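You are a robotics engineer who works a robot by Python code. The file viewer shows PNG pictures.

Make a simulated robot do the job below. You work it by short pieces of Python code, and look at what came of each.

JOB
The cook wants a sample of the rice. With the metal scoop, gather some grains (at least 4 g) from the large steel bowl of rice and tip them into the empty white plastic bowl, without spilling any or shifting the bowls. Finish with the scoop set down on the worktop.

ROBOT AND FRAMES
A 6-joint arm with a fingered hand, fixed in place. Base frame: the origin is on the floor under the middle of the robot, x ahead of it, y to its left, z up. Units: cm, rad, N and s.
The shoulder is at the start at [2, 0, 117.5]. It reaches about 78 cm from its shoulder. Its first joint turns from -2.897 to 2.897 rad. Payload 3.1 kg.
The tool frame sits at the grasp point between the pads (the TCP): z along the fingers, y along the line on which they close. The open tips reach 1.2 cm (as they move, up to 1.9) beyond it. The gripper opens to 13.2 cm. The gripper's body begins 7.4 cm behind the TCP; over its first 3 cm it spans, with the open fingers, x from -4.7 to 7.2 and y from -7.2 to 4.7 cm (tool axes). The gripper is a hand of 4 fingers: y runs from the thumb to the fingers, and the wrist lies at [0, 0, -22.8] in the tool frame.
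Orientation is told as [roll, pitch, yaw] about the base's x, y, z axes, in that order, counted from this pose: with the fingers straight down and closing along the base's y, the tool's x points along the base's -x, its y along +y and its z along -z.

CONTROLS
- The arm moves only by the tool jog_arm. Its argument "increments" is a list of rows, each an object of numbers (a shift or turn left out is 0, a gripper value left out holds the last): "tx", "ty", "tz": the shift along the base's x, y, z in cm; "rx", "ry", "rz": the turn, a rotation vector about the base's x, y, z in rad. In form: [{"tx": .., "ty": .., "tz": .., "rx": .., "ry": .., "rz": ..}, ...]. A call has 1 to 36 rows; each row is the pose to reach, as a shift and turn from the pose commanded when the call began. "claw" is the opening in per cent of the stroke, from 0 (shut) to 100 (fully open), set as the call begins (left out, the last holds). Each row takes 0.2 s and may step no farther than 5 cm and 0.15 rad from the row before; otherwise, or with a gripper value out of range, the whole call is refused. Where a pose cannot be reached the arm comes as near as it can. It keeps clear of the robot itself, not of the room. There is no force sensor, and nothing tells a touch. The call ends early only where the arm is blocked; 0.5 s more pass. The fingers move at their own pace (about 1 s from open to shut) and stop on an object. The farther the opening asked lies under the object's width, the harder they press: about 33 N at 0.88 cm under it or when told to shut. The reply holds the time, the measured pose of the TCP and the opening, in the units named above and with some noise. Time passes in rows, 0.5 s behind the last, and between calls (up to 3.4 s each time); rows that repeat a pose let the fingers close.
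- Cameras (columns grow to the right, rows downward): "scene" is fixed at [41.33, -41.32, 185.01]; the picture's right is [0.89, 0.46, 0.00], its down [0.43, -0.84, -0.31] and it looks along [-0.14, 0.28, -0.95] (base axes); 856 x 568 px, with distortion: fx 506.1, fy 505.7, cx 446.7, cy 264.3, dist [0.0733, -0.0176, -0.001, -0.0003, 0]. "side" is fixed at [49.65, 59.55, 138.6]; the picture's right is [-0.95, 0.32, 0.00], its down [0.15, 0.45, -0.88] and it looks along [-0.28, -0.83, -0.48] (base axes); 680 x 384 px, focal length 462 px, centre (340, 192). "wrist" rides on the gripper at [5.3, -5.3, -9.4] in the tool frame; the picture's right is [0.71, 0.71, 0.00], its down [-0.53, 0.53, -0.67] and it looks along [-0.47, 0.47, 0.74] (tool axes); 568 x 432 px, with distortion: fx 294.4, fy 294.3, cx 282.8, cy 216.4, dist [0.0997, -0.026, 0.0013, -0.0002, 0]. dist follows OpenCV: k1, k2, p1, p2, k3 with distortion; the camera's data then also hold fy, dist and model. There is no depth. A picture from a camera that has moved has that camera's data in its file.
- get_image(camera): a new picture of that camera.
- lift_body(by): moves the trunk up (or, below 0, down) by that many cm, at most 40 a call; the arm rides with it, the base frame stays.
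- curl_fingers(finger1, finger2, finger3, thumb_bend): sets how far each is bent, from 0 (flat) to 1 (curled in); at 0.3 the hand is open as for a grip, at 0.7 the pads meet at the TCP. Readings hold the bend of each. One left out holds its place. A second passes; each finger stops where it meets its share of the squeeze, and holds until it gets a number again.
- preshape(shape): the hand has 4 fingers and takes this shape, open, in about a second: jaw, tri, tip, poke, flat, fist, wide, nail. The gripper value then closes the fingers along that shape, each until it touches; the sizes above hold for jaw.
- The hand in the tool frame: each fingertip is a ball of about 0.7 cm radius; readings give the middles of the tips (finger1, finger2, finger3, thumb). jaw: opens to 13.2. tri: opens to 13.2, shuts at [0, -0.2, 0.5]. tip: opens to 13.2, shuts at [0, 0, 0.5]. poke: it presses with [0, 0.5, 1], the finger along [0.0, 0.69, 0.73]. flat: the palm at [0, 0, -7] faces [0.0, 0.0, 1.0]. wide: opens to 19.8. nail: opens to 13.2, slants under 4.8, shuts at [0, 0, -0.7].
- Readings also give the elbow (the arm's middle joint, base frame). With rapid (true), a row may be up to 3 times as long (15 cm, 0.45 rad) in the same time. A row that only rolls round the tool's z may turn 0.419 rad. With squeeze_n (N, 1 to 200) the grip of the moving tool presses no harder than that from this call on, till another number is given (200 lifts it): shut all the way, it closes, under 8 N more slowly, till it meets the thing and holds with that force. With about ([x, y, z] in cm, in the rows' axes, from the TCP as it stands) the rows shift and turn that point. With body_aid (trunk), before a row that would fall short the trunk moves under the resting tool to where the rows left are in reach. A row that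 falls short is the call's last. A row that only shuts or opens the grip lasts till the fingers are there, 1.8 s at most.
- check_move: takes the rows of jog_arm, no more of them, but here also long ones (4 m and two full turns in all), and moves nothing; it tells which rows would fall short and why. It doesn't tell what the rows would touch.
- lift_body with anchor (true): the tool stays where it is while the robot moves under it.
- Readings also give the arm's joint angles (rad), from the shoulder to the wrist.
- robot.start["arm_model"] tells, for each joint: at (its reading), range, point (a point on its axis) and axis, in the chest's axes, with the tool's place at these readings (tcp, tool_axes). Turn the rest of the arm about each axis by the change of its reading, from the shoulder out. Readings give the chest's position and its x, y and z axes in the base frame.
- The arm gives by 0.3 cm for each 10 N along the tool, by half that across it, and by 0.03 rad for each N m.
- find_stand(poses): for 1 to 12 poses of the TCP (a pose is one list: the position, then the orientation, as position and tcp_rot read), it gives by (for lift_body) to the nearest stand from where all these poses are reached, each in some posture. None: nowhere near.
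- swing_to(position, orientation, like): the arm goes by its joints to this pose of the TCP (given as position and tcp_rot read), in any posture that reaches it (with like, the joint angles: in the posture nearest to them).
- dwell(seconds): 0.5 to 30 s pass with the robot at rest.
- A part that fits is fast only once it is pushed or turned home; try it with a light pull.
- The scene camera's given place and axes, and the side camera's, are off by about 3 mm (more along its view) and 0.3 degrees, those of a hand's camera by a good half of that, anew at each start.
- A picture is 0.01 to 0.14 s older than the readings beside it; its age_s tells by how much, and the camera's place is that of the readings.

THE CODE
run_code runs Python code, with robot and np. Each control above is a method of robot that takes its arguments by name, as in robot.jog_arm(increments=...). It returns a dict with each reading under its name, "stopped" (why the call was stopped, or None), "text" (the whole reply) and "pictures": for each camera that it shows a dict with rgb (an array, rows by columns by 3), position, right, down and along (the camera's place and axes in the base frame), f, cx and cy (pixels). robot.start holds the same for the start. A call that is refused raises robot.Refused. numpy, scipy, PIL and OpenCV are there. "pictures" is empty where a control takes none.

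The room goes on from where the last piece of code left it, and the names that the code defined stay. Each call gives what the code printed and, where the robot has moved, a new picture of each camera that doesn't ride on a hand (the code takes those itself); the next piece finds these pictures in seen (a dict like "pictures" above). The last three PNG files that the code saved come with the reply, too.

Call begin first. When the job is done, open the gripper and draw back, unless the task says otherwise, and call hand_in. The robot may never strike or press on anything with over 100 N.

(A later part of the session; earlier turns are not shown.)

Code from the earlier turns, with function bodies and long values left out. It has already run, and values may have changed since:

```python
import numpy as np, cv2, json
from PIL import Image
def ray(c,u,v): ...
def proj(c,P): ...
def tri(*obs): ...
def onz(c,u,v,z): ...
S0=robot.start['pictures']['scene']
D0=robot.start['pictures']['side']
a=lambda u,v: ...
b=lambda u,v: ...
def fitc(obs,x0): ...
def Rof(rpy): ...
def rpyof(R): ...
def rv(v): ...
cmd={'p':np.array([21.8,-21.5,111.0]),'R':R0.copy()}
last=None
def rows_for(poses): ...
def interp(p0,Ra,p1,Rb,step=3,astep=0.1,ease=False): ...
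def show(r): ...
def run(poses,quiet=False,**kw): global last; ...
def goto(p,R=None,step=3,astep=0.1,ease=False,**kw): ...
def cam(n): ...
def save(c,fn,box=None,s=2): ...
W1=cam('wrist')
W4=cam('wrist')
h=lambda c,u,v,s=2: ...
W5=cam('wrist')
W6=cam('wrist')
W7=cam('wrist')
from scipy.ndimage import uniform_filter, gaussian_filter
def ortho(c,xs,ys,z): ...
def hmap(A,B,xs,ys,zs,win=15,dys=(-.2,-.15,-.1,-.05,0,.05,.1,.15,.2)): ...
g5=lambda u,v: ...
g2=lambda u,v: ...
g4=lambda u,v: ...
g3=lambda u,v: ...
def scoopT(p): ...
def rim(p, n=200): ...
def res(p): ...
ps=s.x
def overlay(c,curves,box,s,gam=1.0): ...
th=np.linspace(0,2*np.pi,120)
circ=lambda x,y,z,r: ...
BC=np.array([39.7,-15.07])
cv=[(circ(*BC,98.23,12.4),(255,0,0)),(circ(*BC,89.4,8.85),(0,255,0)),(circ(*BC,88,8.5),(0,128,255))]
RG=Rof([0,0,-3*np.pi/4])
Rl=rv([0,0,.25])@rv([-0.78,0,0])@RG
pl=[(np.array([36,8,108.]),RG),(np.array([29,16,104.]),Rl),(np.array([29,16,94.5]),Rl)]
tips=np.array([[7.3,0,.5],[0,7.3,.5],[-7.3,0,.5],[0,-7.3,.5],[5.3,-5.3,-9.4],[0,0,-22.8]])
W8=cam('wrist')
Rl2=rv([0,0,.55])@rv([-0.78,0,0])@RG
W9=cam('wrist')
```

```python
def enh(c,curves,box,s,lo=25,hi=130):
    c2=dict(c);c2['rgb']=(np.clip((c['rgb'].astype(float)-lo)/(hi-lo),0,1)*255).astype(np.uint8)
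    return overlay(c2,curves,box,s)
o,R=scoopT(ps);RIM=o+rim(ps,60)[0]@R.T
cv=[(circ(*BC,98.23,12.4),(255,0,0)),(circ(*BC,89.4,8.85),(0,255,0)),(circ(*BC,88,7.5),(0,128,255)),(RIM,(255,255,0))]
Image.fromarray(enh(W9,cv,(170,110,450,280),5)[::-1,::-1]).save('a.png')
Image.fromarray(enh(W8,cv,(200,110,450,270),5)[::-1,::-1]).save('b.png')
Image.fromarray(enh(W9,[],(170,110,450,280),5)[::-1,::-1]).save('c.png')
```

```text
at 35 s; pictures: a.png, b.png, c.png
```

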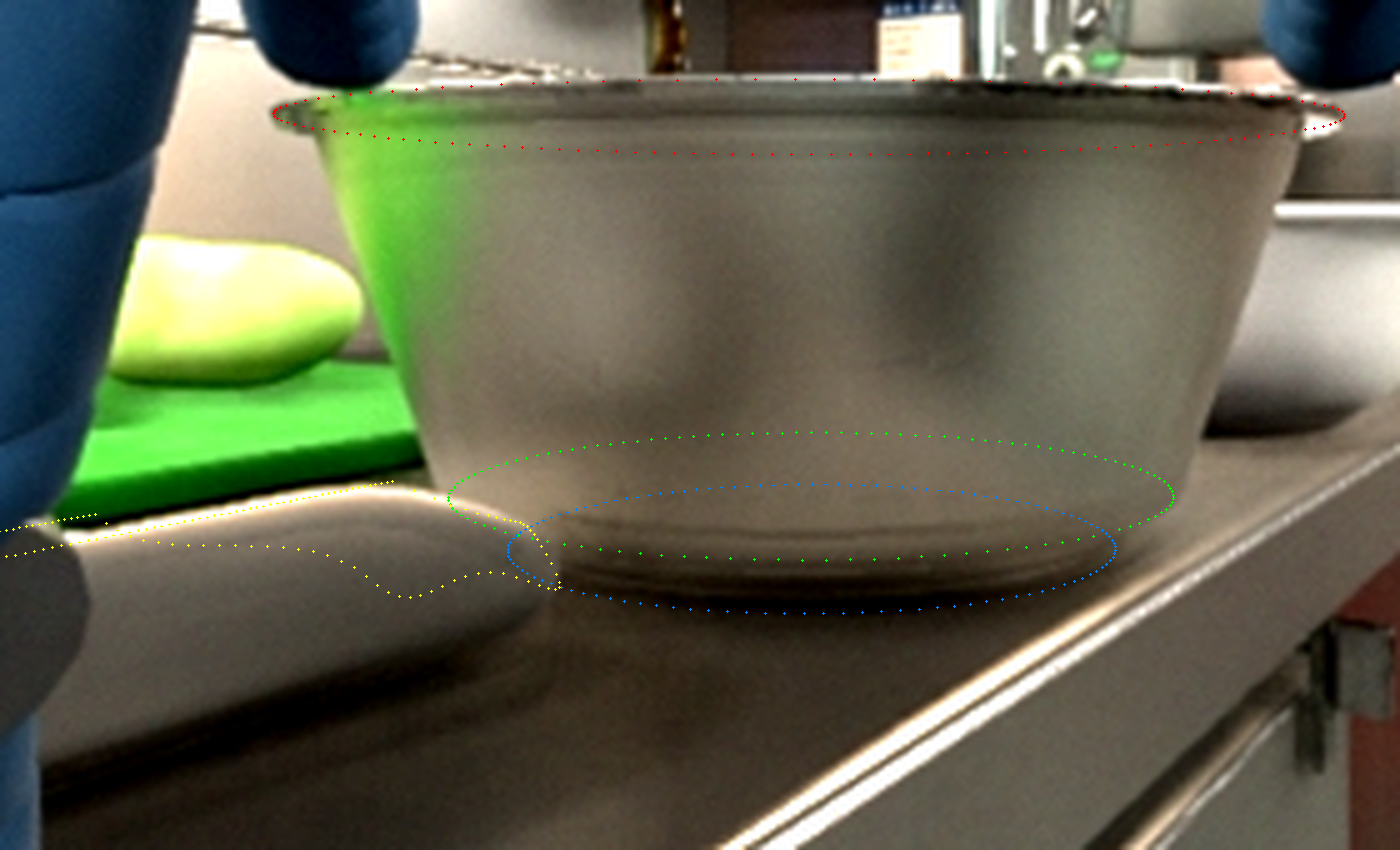

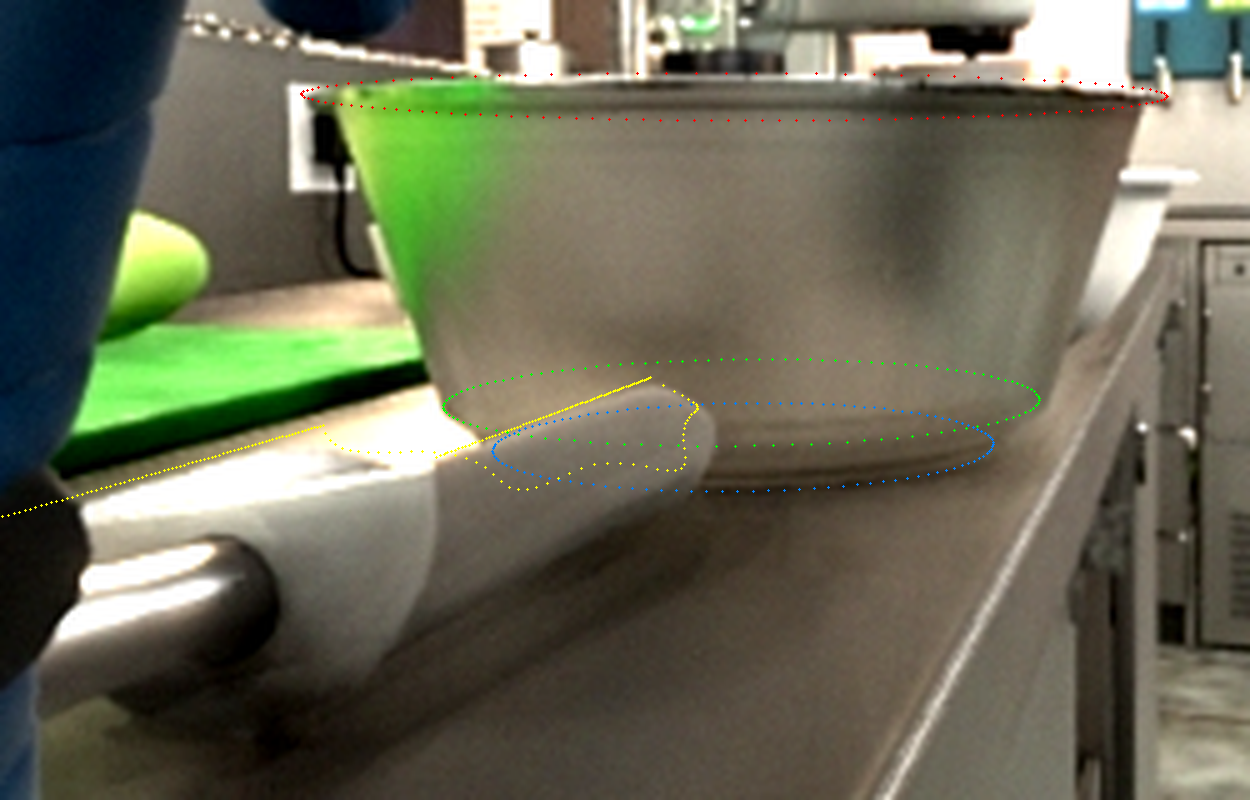

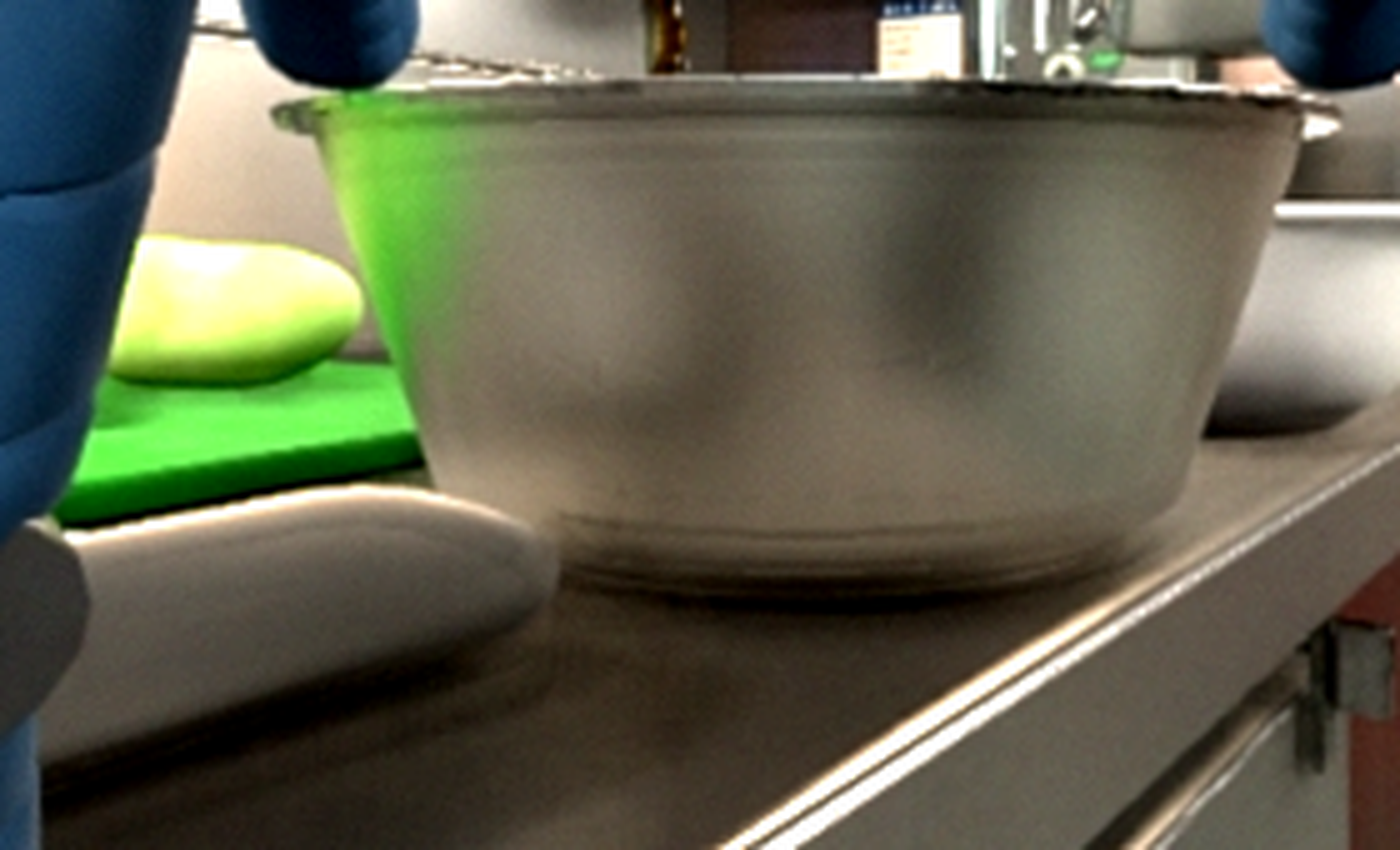

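```python
goto([29,14,104],Rl,quiet=True)
RGr=rv([0,.163,0])@RG
zt=RGr[:,2]
G=np.array([39.58,13.6,90.9])
goto(G-zt*12,RGr,claw=44,quiet=True)
goto(G-zt*4,RGr,step=2)
run([(cmd['p'],cmd['R'])]*2)
print(last['fingertips'])
W=cam('wrist')
ax=np.c_[np.linspace(39.5,39.68,30),np.linspace(9.8,17.4,30),np.full(30,90.8)]
pathpts=np.array([np.array(last['position'])+Rof(last['tcp_rot'])@np.array([0,0,t]) for t in np.arange(0,4.1,.5)])
Image.fromarray(overlay(W,[(ax,(255,0,0)),(RIM,(255,255,0)),(pathpts,(0,255,0))],(100,0,468,380),3)).save('a.png')
```

```text
t 40.6 pos [40.17, 13.61, 94.79] rot [-0.113, -0.113, -2.351] w 5.84 stop None q [-0.312, 0.806, 0.0, 1.543, 0.061, 0.944, 1.061]
  err [-0.06  0.01 -0.06] [-0.001 -0.003 -0.001]
t 41.1 pos [40.18, 13.59, 94.81] rot [-0.113, -0.113, -2.351] w 5.84 stop None q [-0.312, 0.806, 0.0, 1.543, 0.061, 0.944, 1.059]
  err [-0.05 -0.01 -0.04] [-0.001 -0.003 -0.001]
[[3.45, -0.01, 0.54], [0.06, 3.56, 0.48], [-3.64, -0.04, 0.49], [0.02, -3.54, 0.48]]
at 41 s; pictures: scene, side, a.png
```

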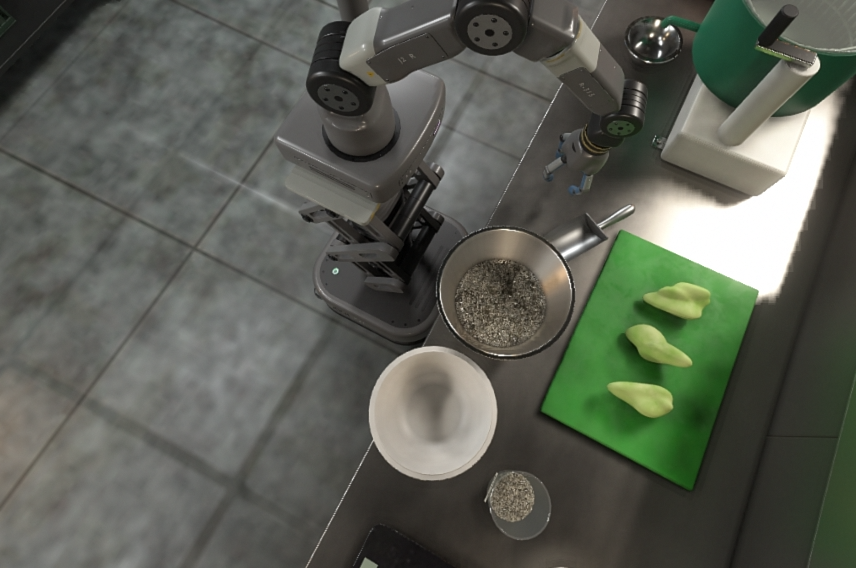

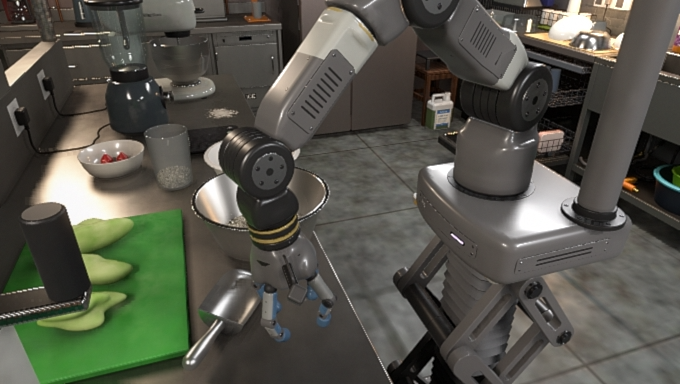

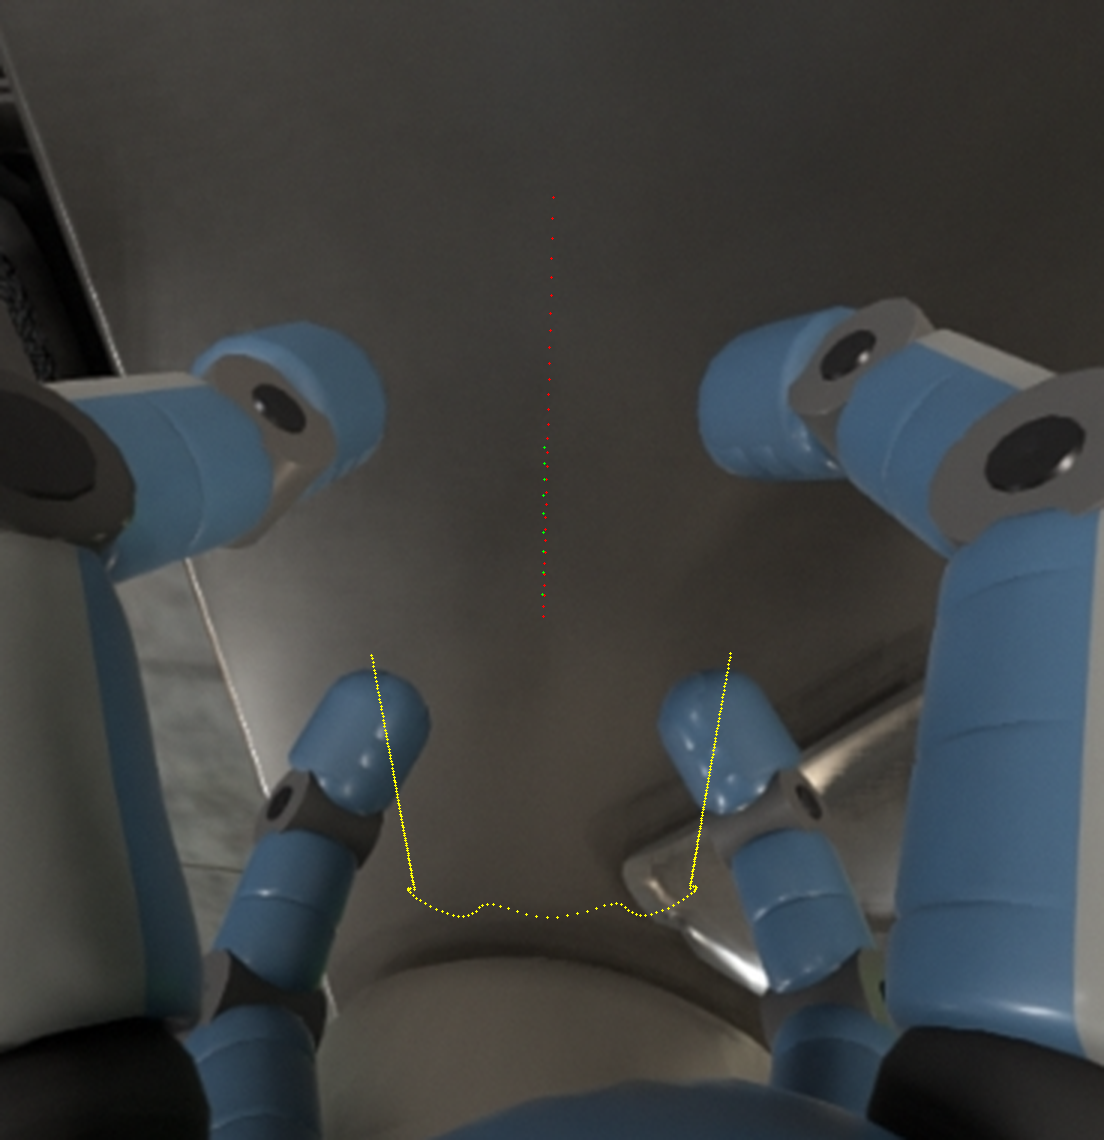

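```python
goto([38,10,104],RG,claw=100)
run([(cmd['p'],cmd['R'])]*3)
S1=cam('scene');D1=cam('side');W10=cam('wrist')
d=np.abs(S1['rgb'].astype(int)-S0['rgb'].astype(int)).max(2).astype(np.uint8)
Image.fromarray(np.clip(d.astype(int)*4,0,255).astype(np.uint8)).save('a.png')
A=np.array(Image.fromarray(S1['rgb']).crop((520,150,700,290)).resize((900,700),Image.LANCZOS))
B=np.array(Image.fromarray(D1['rgb']).crop((150,244,330,384)).resize((900,700),Image.LANCZOS))
Image.fromarray(np.vstack([A,B])).save('b.png')
save(W10,'c.png')
```

```text
t 42.7 pos [38.16, 9.95, 104.16] rot [0.003, -0.002, -2.357] w 13.19 stop None q [-0.269, 0.412, 0.0, 1.84, -0.005, 0.888, 1.058]
  err [ 0.16 -0.05  0.16] [-0.004 -0.001 -0.001]
t 43.3 pos [37.96, 9.83, 103.99] rot [0.003, -0.002, -2.357] w 13.19 stop None q [-0.271, 0.412, 0.0, 1.84, -0.005, 0.888, 1.059]
  err [-0.04 -0.17 -0.01] [-0.004 -0.001 -0.001]
at 43 s; pictures: scene, side, a.png, b.png, c.png
```

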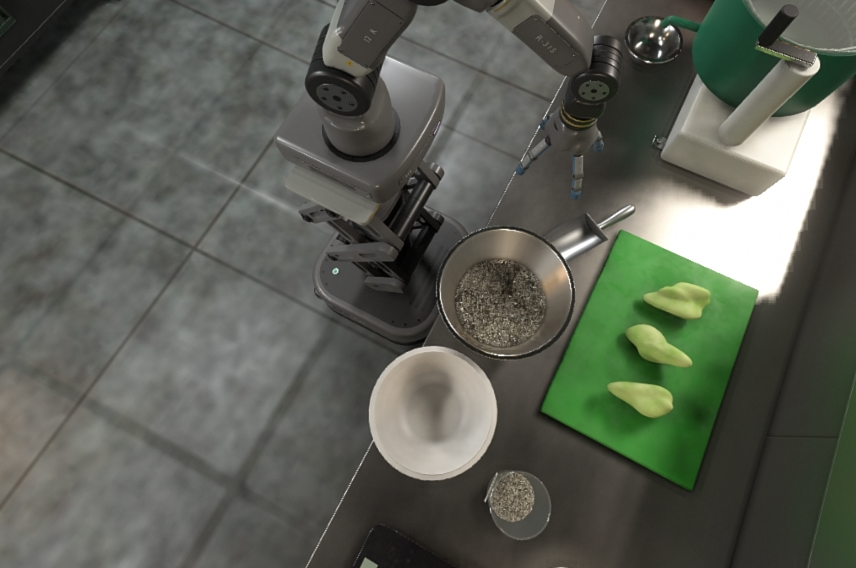

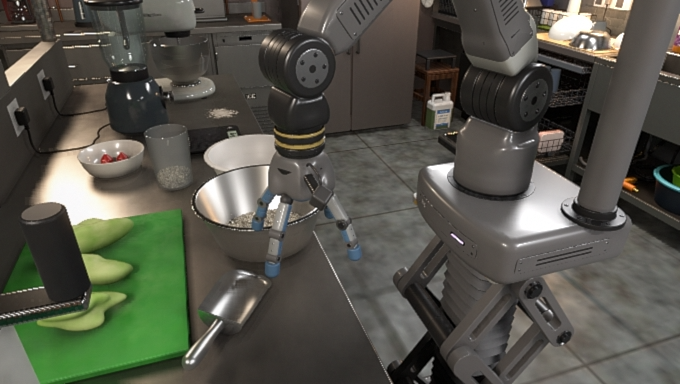

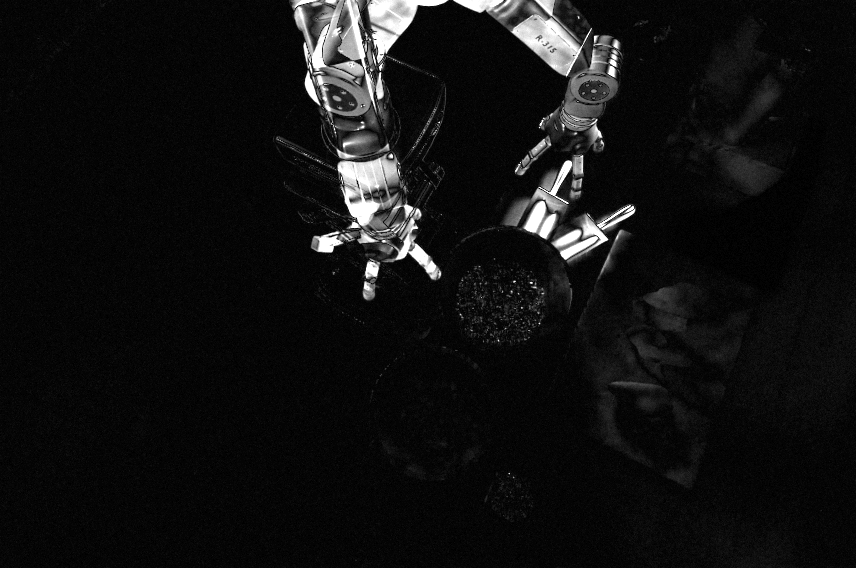

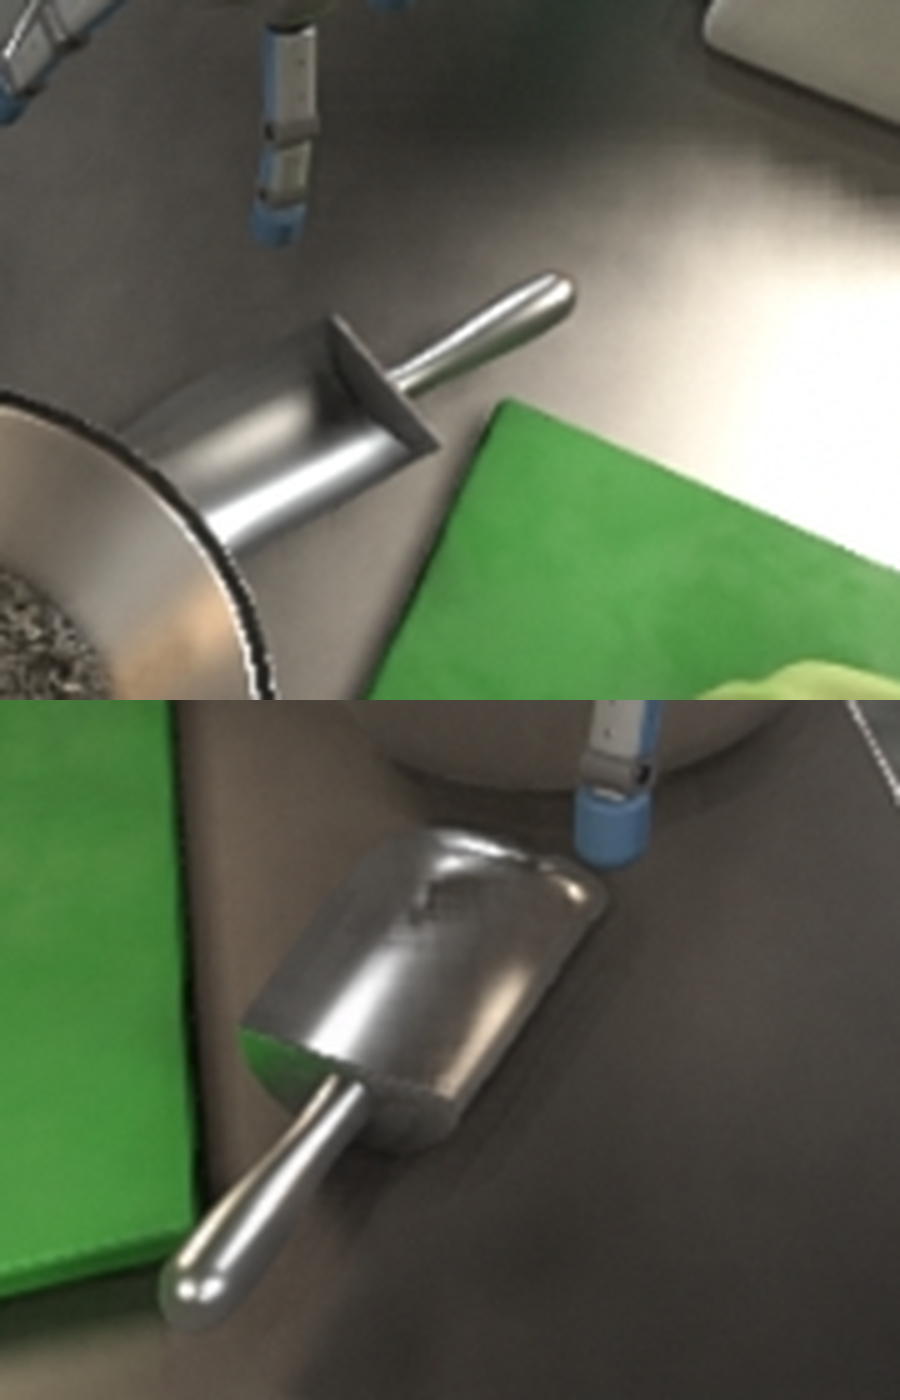

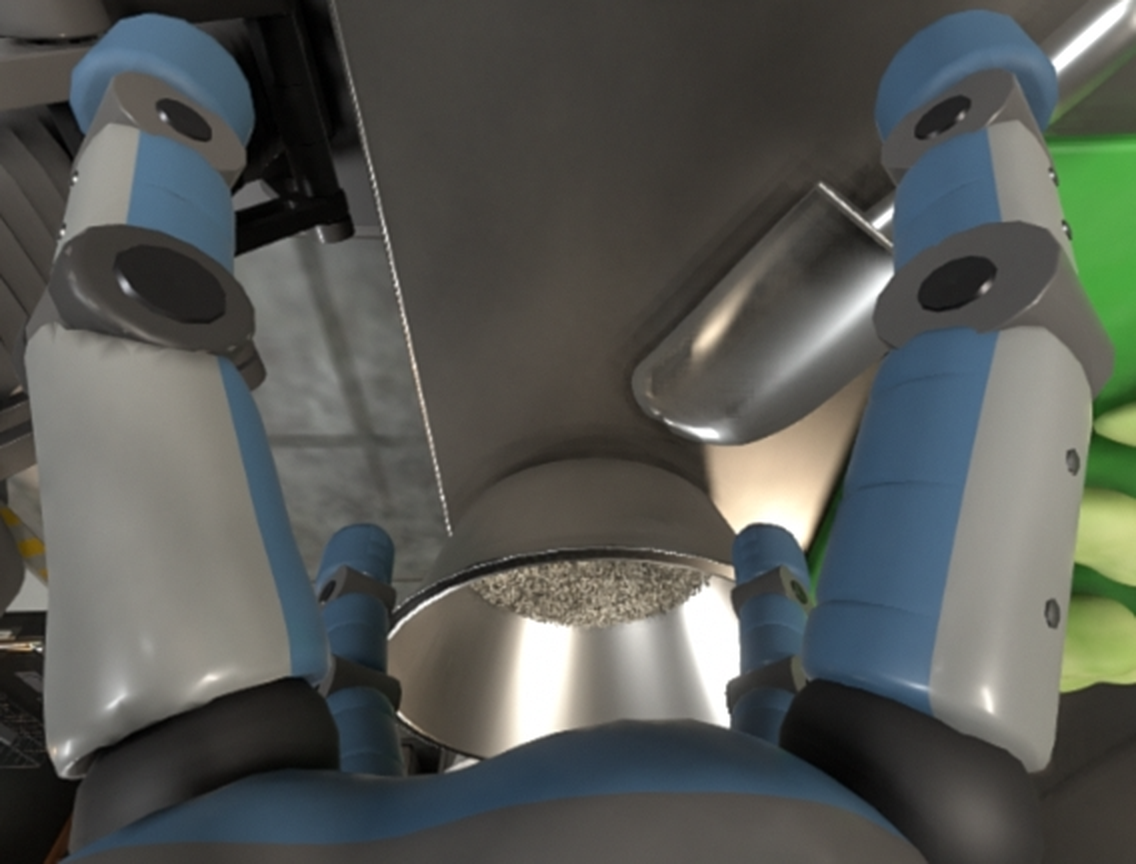

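```python
s1=lambda u,v:(S1,520+(u+.5)/5-.5,150+(v+.5)/5-.5)
d1=lambda u,v:(D1,150+(u+.5)/5-.5,244+(v-700+.5)/5-.5)
print('c-',tri(s1(333,313),d1(457,1097),h(W10,820,181)))
print('c+',tri(s1(440,447),d1(241,1026)))
print('end',tri(s1(553,293),d1(197,1293)))
print('root',tri(s1(400,381),d1(347,1098)))
print('base corners',[onz(S0,u,v,z) for u,v,z in [(660,157,88),(755,197,88),(697,76,96),(664,153,96)]])
print('plate',tri((S0,757,46),(D0,91,292)),'| post',onz(S0,733,131,96))
save(S1,'a.png',(600,0,856,220),4);save(D1,'b.png',(0,180,200,384),4)
```

```text
c- (array([47.35,  9.24, 90.93]), [0.28, 0.25, 0.22])
c+ (array([53.01,  5.18, 91.85]), [0.1, 0.1])
end (array([54.7 , 13.89, 90.92]), [0.14, 0.14])
root (array([50.55,  7.72, 90.62]), [0.05, 0.05])
base corners [array([56.24, 29.61, 88.  ]), array([76.55, 29.24, 88.  ]), array([55.1 , 44.71, 96.  ]), array([55.39, 24.94, 96.  ])]
plate (array([ 57.81,  32.16, 118.4 ]), [0.13, 0.13]) | post [65.6  35.44 96.  ]
at 43 s; pictures: a.png, b.png
```

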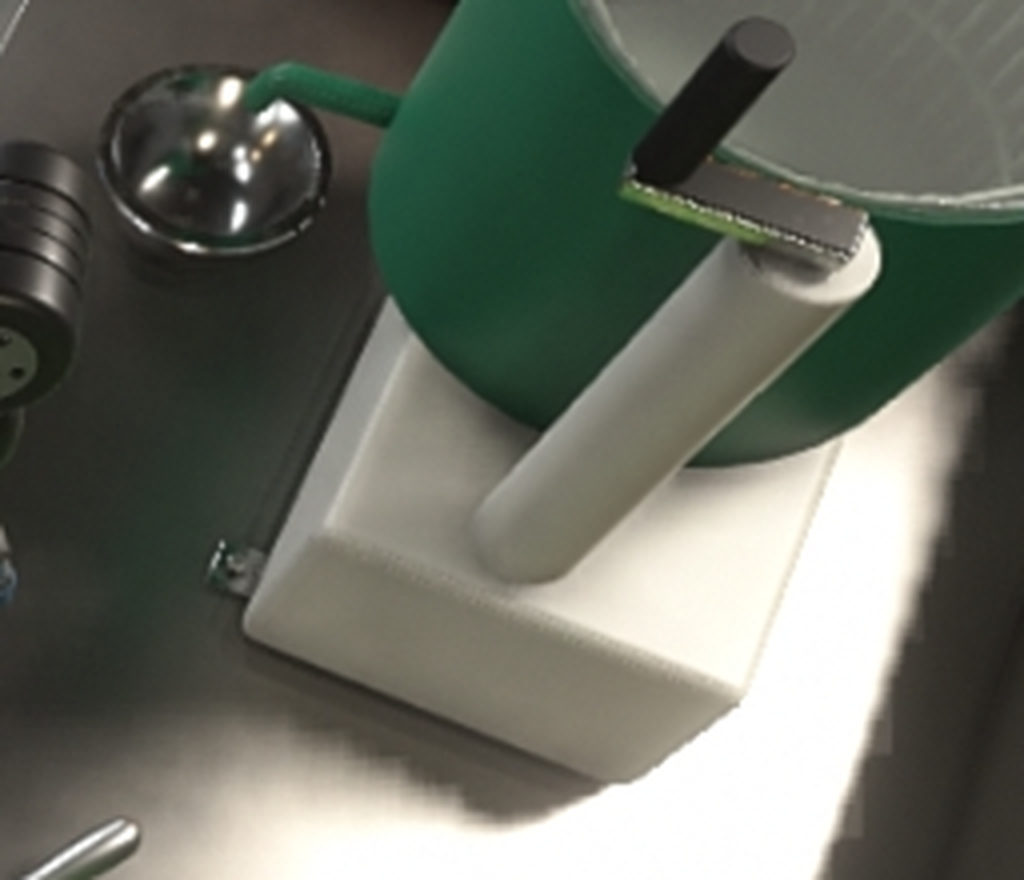

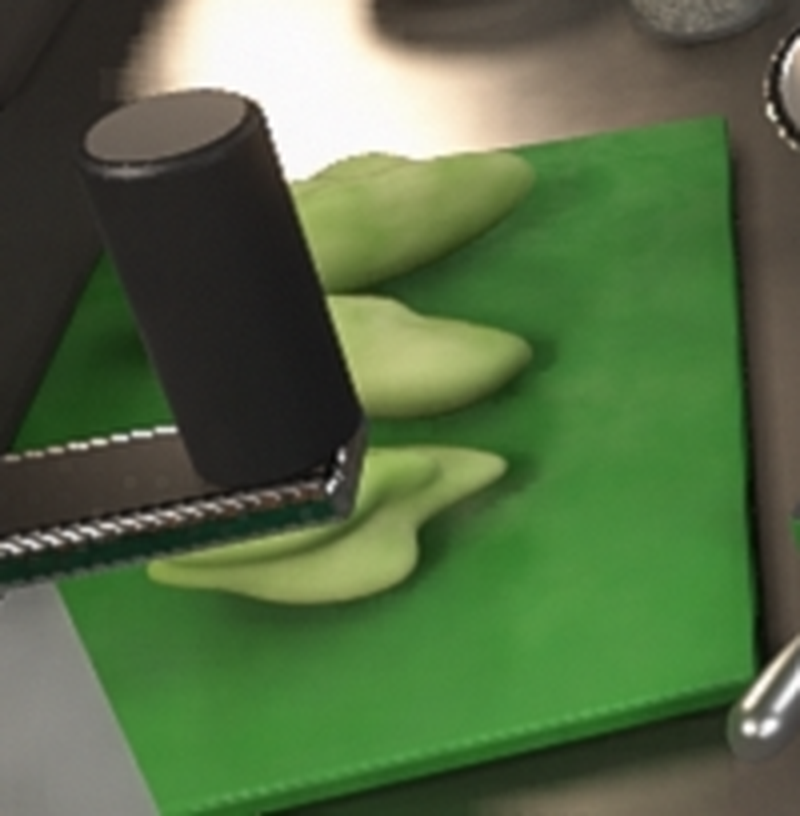

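```python
yaw=-np.arctan2(4.15,6.17)
Ry=rv([0,0,yaw])@RG
goto([46,9,104],rv([0,0,yaw+1.2])@RG,quiet=True)
run([(cmd['p'],cmd['R'])]*2)
W11=cam('wrist');save(W11,'a.png',(120,60,450,300),4)
goto([52.7,10.9,101],Ry,quiet=True)
run([(cmd['p'],cmd['R'])]*2)
W12=cam('wrist');save(W12,'b.png',(200,0,370,280),4)
```

```text
t 45.6 pos [45.96, 8.8, 104.04] rot [0.001, -0.001, -1.749] w 13.19 stop None q [-0.201, 0.66, 0.0, 1.422, 0.0, 1.058, 0.377]
  err [-0.04 -0.2   0.04] [-0.001 -0.001 -0.001]
t 48.9 pos [52.57, 10.79, 100.87] rot [0.0, -0.001, -2.952] w 13.19 stop None q [-0.209, 1.004, 0.0, 0.895, 0.0, 1.241, 1.588]
  err [-0.13 -0.11 -0.13] [-0.     0.001 -0.004]
at 49 s; pictures: scene, side, a.png, b.png
```

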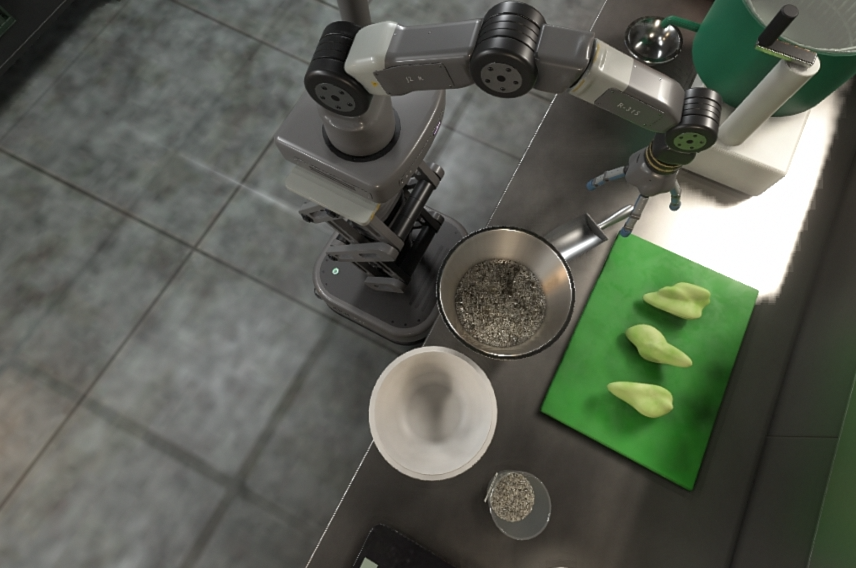

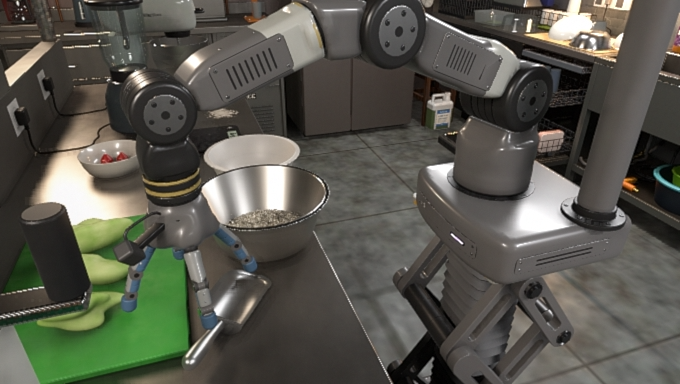

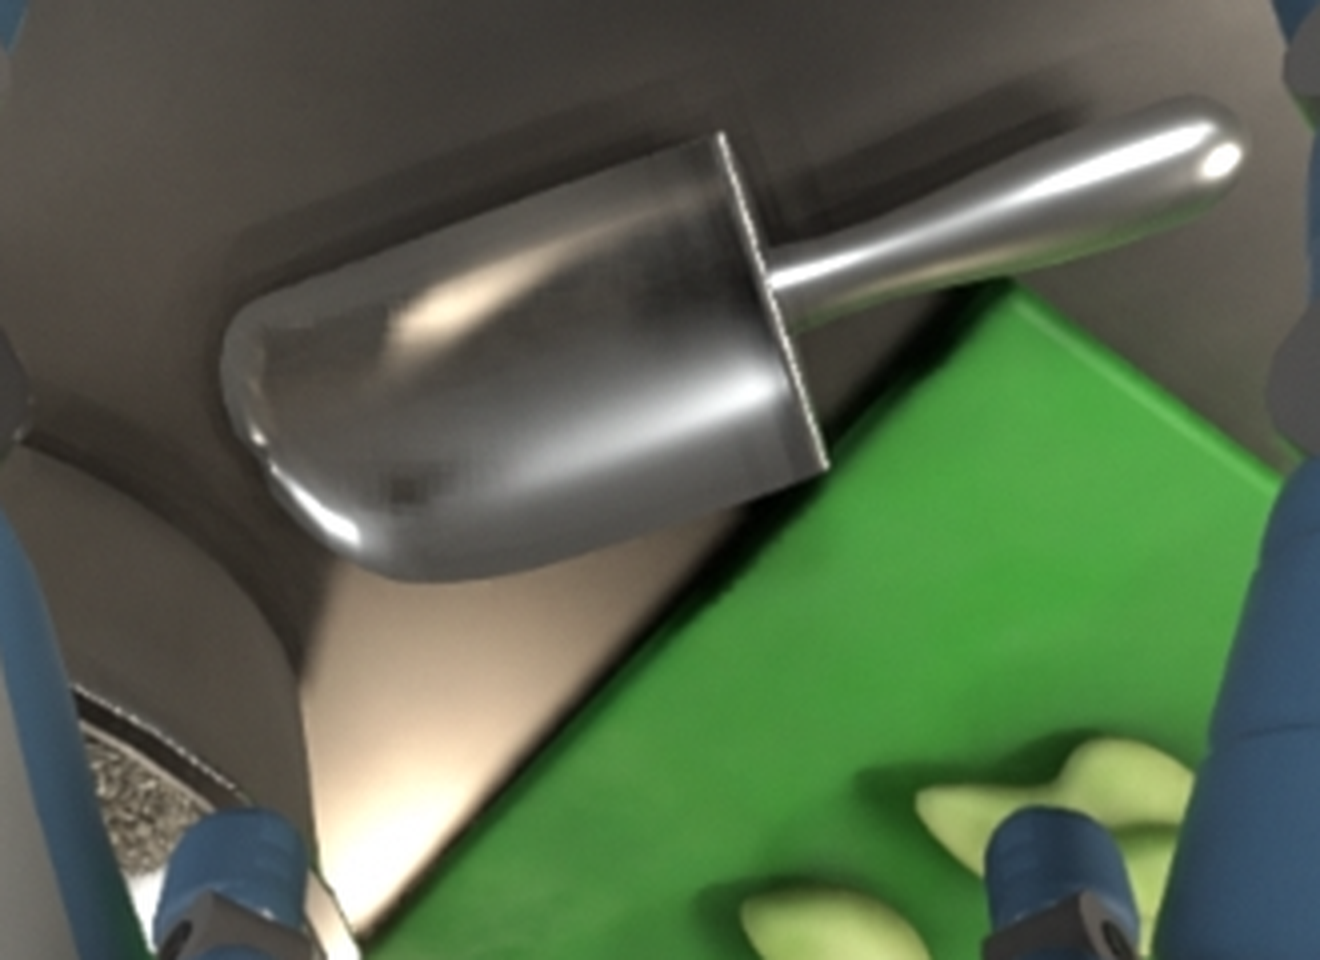

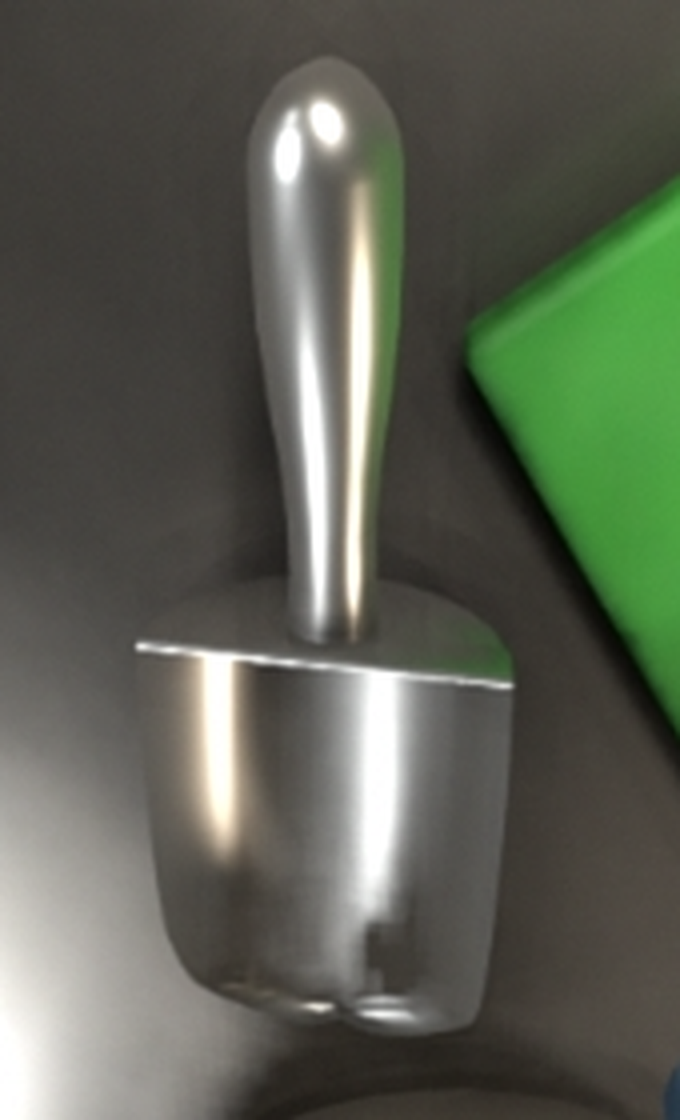

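```python
g11=lambda u,v:(W11,120+(u+.5)/4-.5,60+(v+.5)/4-.5)
g12=lambda u,v:(W12,200+(u+.5)/4-.5,(v+.5)/4-.5)
cm,e1=tri(s1(333,313),d1(457,1097),h(W10,820,181),g11(721,133),g12(137,646))
cp,e2=tri(s1(440,447),d1(241,1026),g11(827,468),g12(513,686))
en,e3=tri(s1(553,293),d1(197,1293),g11(1184,158),g12(326,140))
ro,e4=tri(s1(400,381),d1(347,1098),g12(334,612),g11(780,293))
print(cm,e1,cp,e2,en,e3,ro,e4)
ey=en-ro;ey[2]=0;ey/=np.linalg.norm(ey)
ex=cp-cm;ex-=ey*(ex@ey);ex/=np.linalg.norm(ex)
RS=np.c_[ex,ey,np.cross(ex,ey)];OS=(cm+cp)/2
print(RS.round(3),OS,np.degrees(np.arcsin(ex[2])),'root in scoop',RS.T@(ro-OS),'end',RS.T@(en-OS))
G=OS+RS@np.array([0,4.1,-.62]);print('G',G)
RGr=RS@RG;zt=RGr[:,2]
goto(G-zt*4,RGr,step=1.5,claw=44,quiet=True)
run([(cmd['p'],cmd['R'])]*2)
W=cam('wrist')
ax=OS+np.c_[np.zeros(30),np.linspace(.3,8,30),np.full(30,-.72)]@RS.T
pathpts=np.array([np.array(last['position'])+Rof(last['tcp_rot'])@np.array([0,0,t]) for t in np.arange(0,4.1,.5)])
Image.fromarray(overlay(W,[(ax,(255,0,0)),(OS+rim(ps,60)[0]@RS.T,(255,255,0)),(pathpts,(0,255,0))],(100,0,468,380),3)).save('a.png')
```

```text
[47.31  9.34 90.93] [0.29, 0.32, 0.16, 0.06, 0.17] [53.01  5.3  91.88] [0.15, 0.1, 0.15, 0.13] [54.69 13.93 90.85] [0.11, 0.18, 0.17, 0.22] [50.49  7.65 90.5 ] [0.17, 0.04, 0.17, 0.29]
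[[ 0.824  0.556 -0.112]
 [-0.551  0.831  0.075]
 [ 0.135  0.     0.991]] [50.16   7.32  91.405] 7.746170740429552 root in scoop [-0.03195577  0.45776157 -0.90898745] end [ 0.01521888  8.01278639 -0.56218123]
G [52.50874116 10.68160651 90.79065756]
t 51.2 pos [52.05, 10.95, 94.8] rot [0.099, 0.096, -2.936] w 5.76 stop None q [-0.26, 0.981, 0.0, 1.19, -0.134, 0.881, 1.71]
  err [-0.01 -0.03  0.05] [-0.003 -0.001  0.005]
at 51 s; pictures: scene, side, a.png
```

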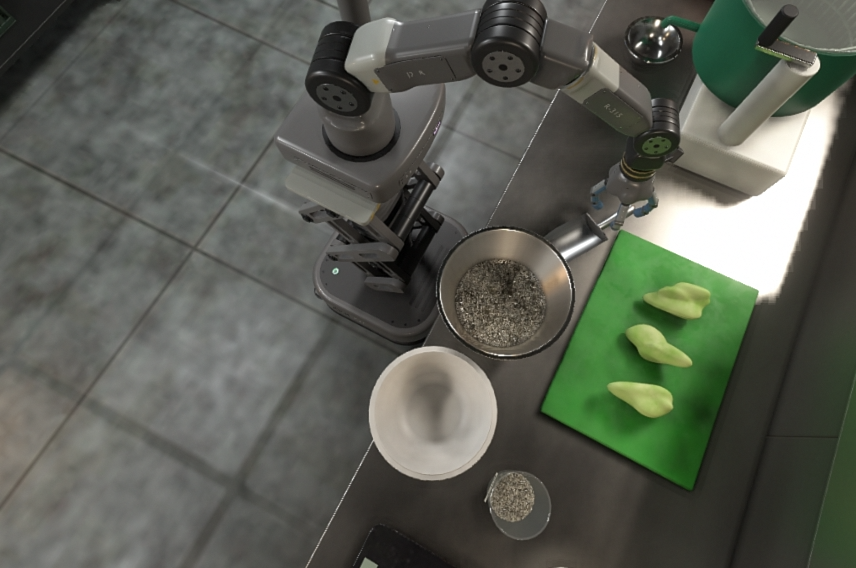

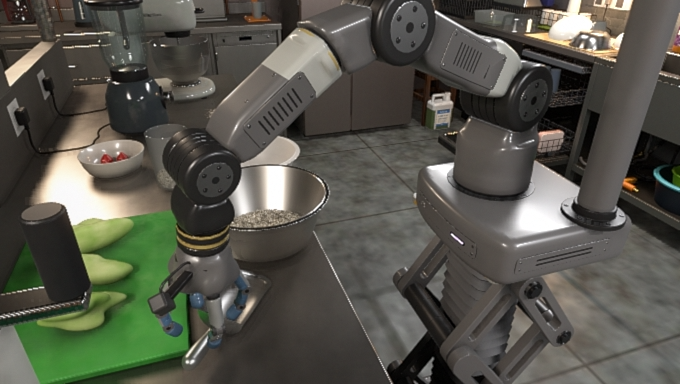

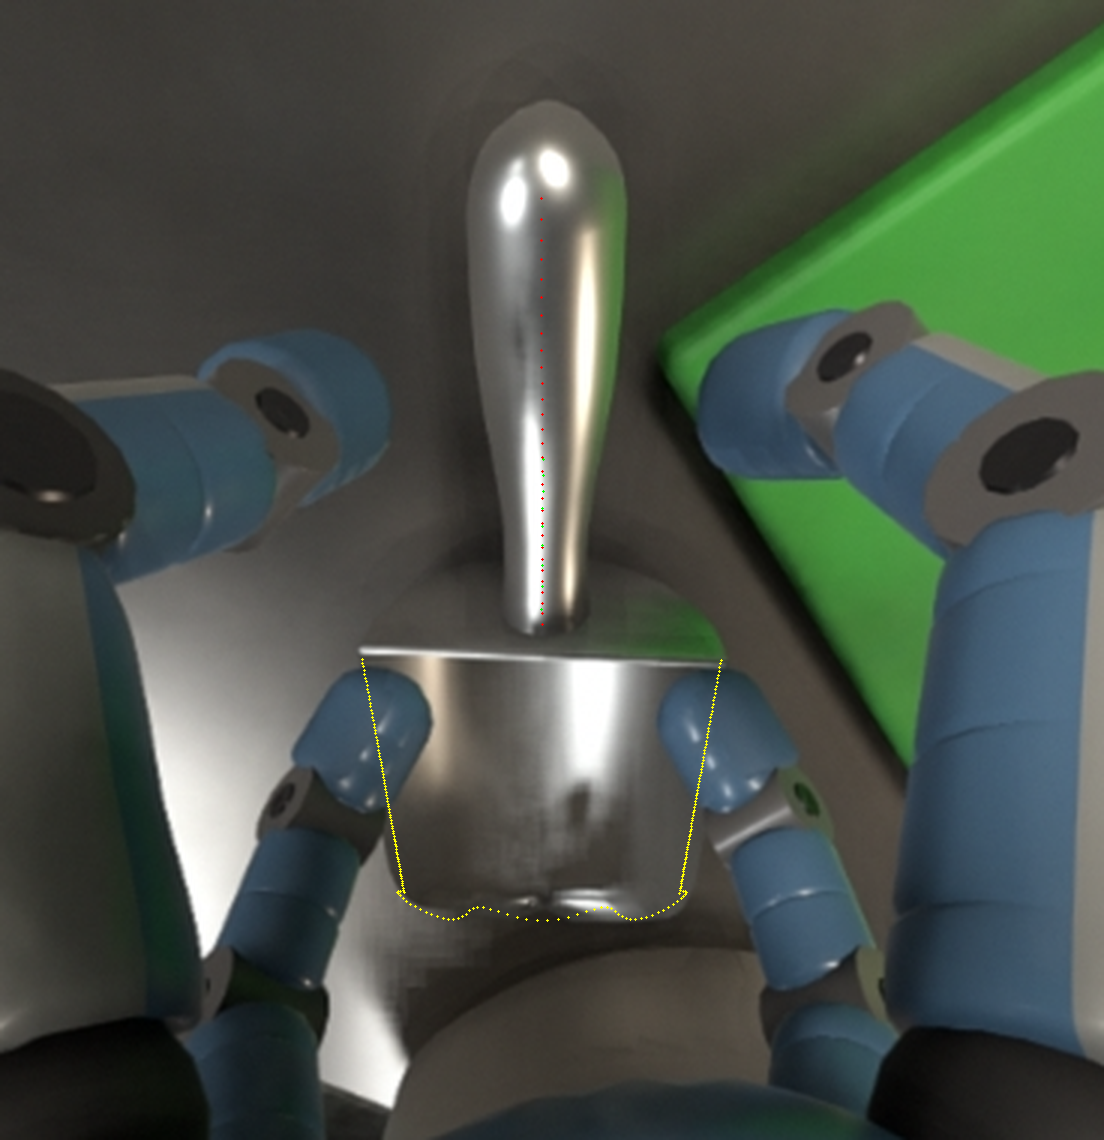

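```python
G=OS+RS@np.array([0.05,4.1,-.45])
goto(G,RGr,step=1.0)
Wa=cam('wrist');save(Wa,'a.png',(100,0,468,380),3)
run([(cmd['p'],cmd['R'])]*4,claw=28)
run([(cmd['p'],cmd['R'])]*6,claw=0)
print(last['fingertips'],last['bend'])
Wb=cam('wrist');save(Wb,'b.png',(100,0,468,380),3)
```

```text
t 52.4 pos [52.68, 10.6, 91.03] rot [0.099, 0.096, -2.938] w 5.78 stop None q [-0.251, 1.084, 0.0, 1.14, -0.14, 0.831, 1.712]
  err [ 0.15 -0.07  0.06] [-0.003 -0.001  0.003]
t 54.1 pos [52.65, 10.61, 91.03] rot [0.098, 0.095, -2.936] w 3.69 stop None q [-0.251, 1.084, 0.0, 1.141, -0.14, 0.829, 1.712]
  err [ 0.12 -0.06  0.06] [-0.002  0.     0.005]
t 55.7 pos [52.65, 10.61, 91.0] rot [0.098, 0.098, -2.938] w 2.95 stop None q [-0.251, 1.082, 0.0, 1.143, -0.138, 0.827, 1.712]
  err [ 0.12 -0.06  0.03] [-0.002 -0.003  0.003]
[[1.98, -0.07, 0.36], [-0.03, 1.67, 0.45], [-1.57, -0.03, 0.34], [0.0, -1.86, 0.32]] [0.63, 0.65, 0.66, 0.61]
at 56 s; pictures: scene, side, a.png, b.png
```

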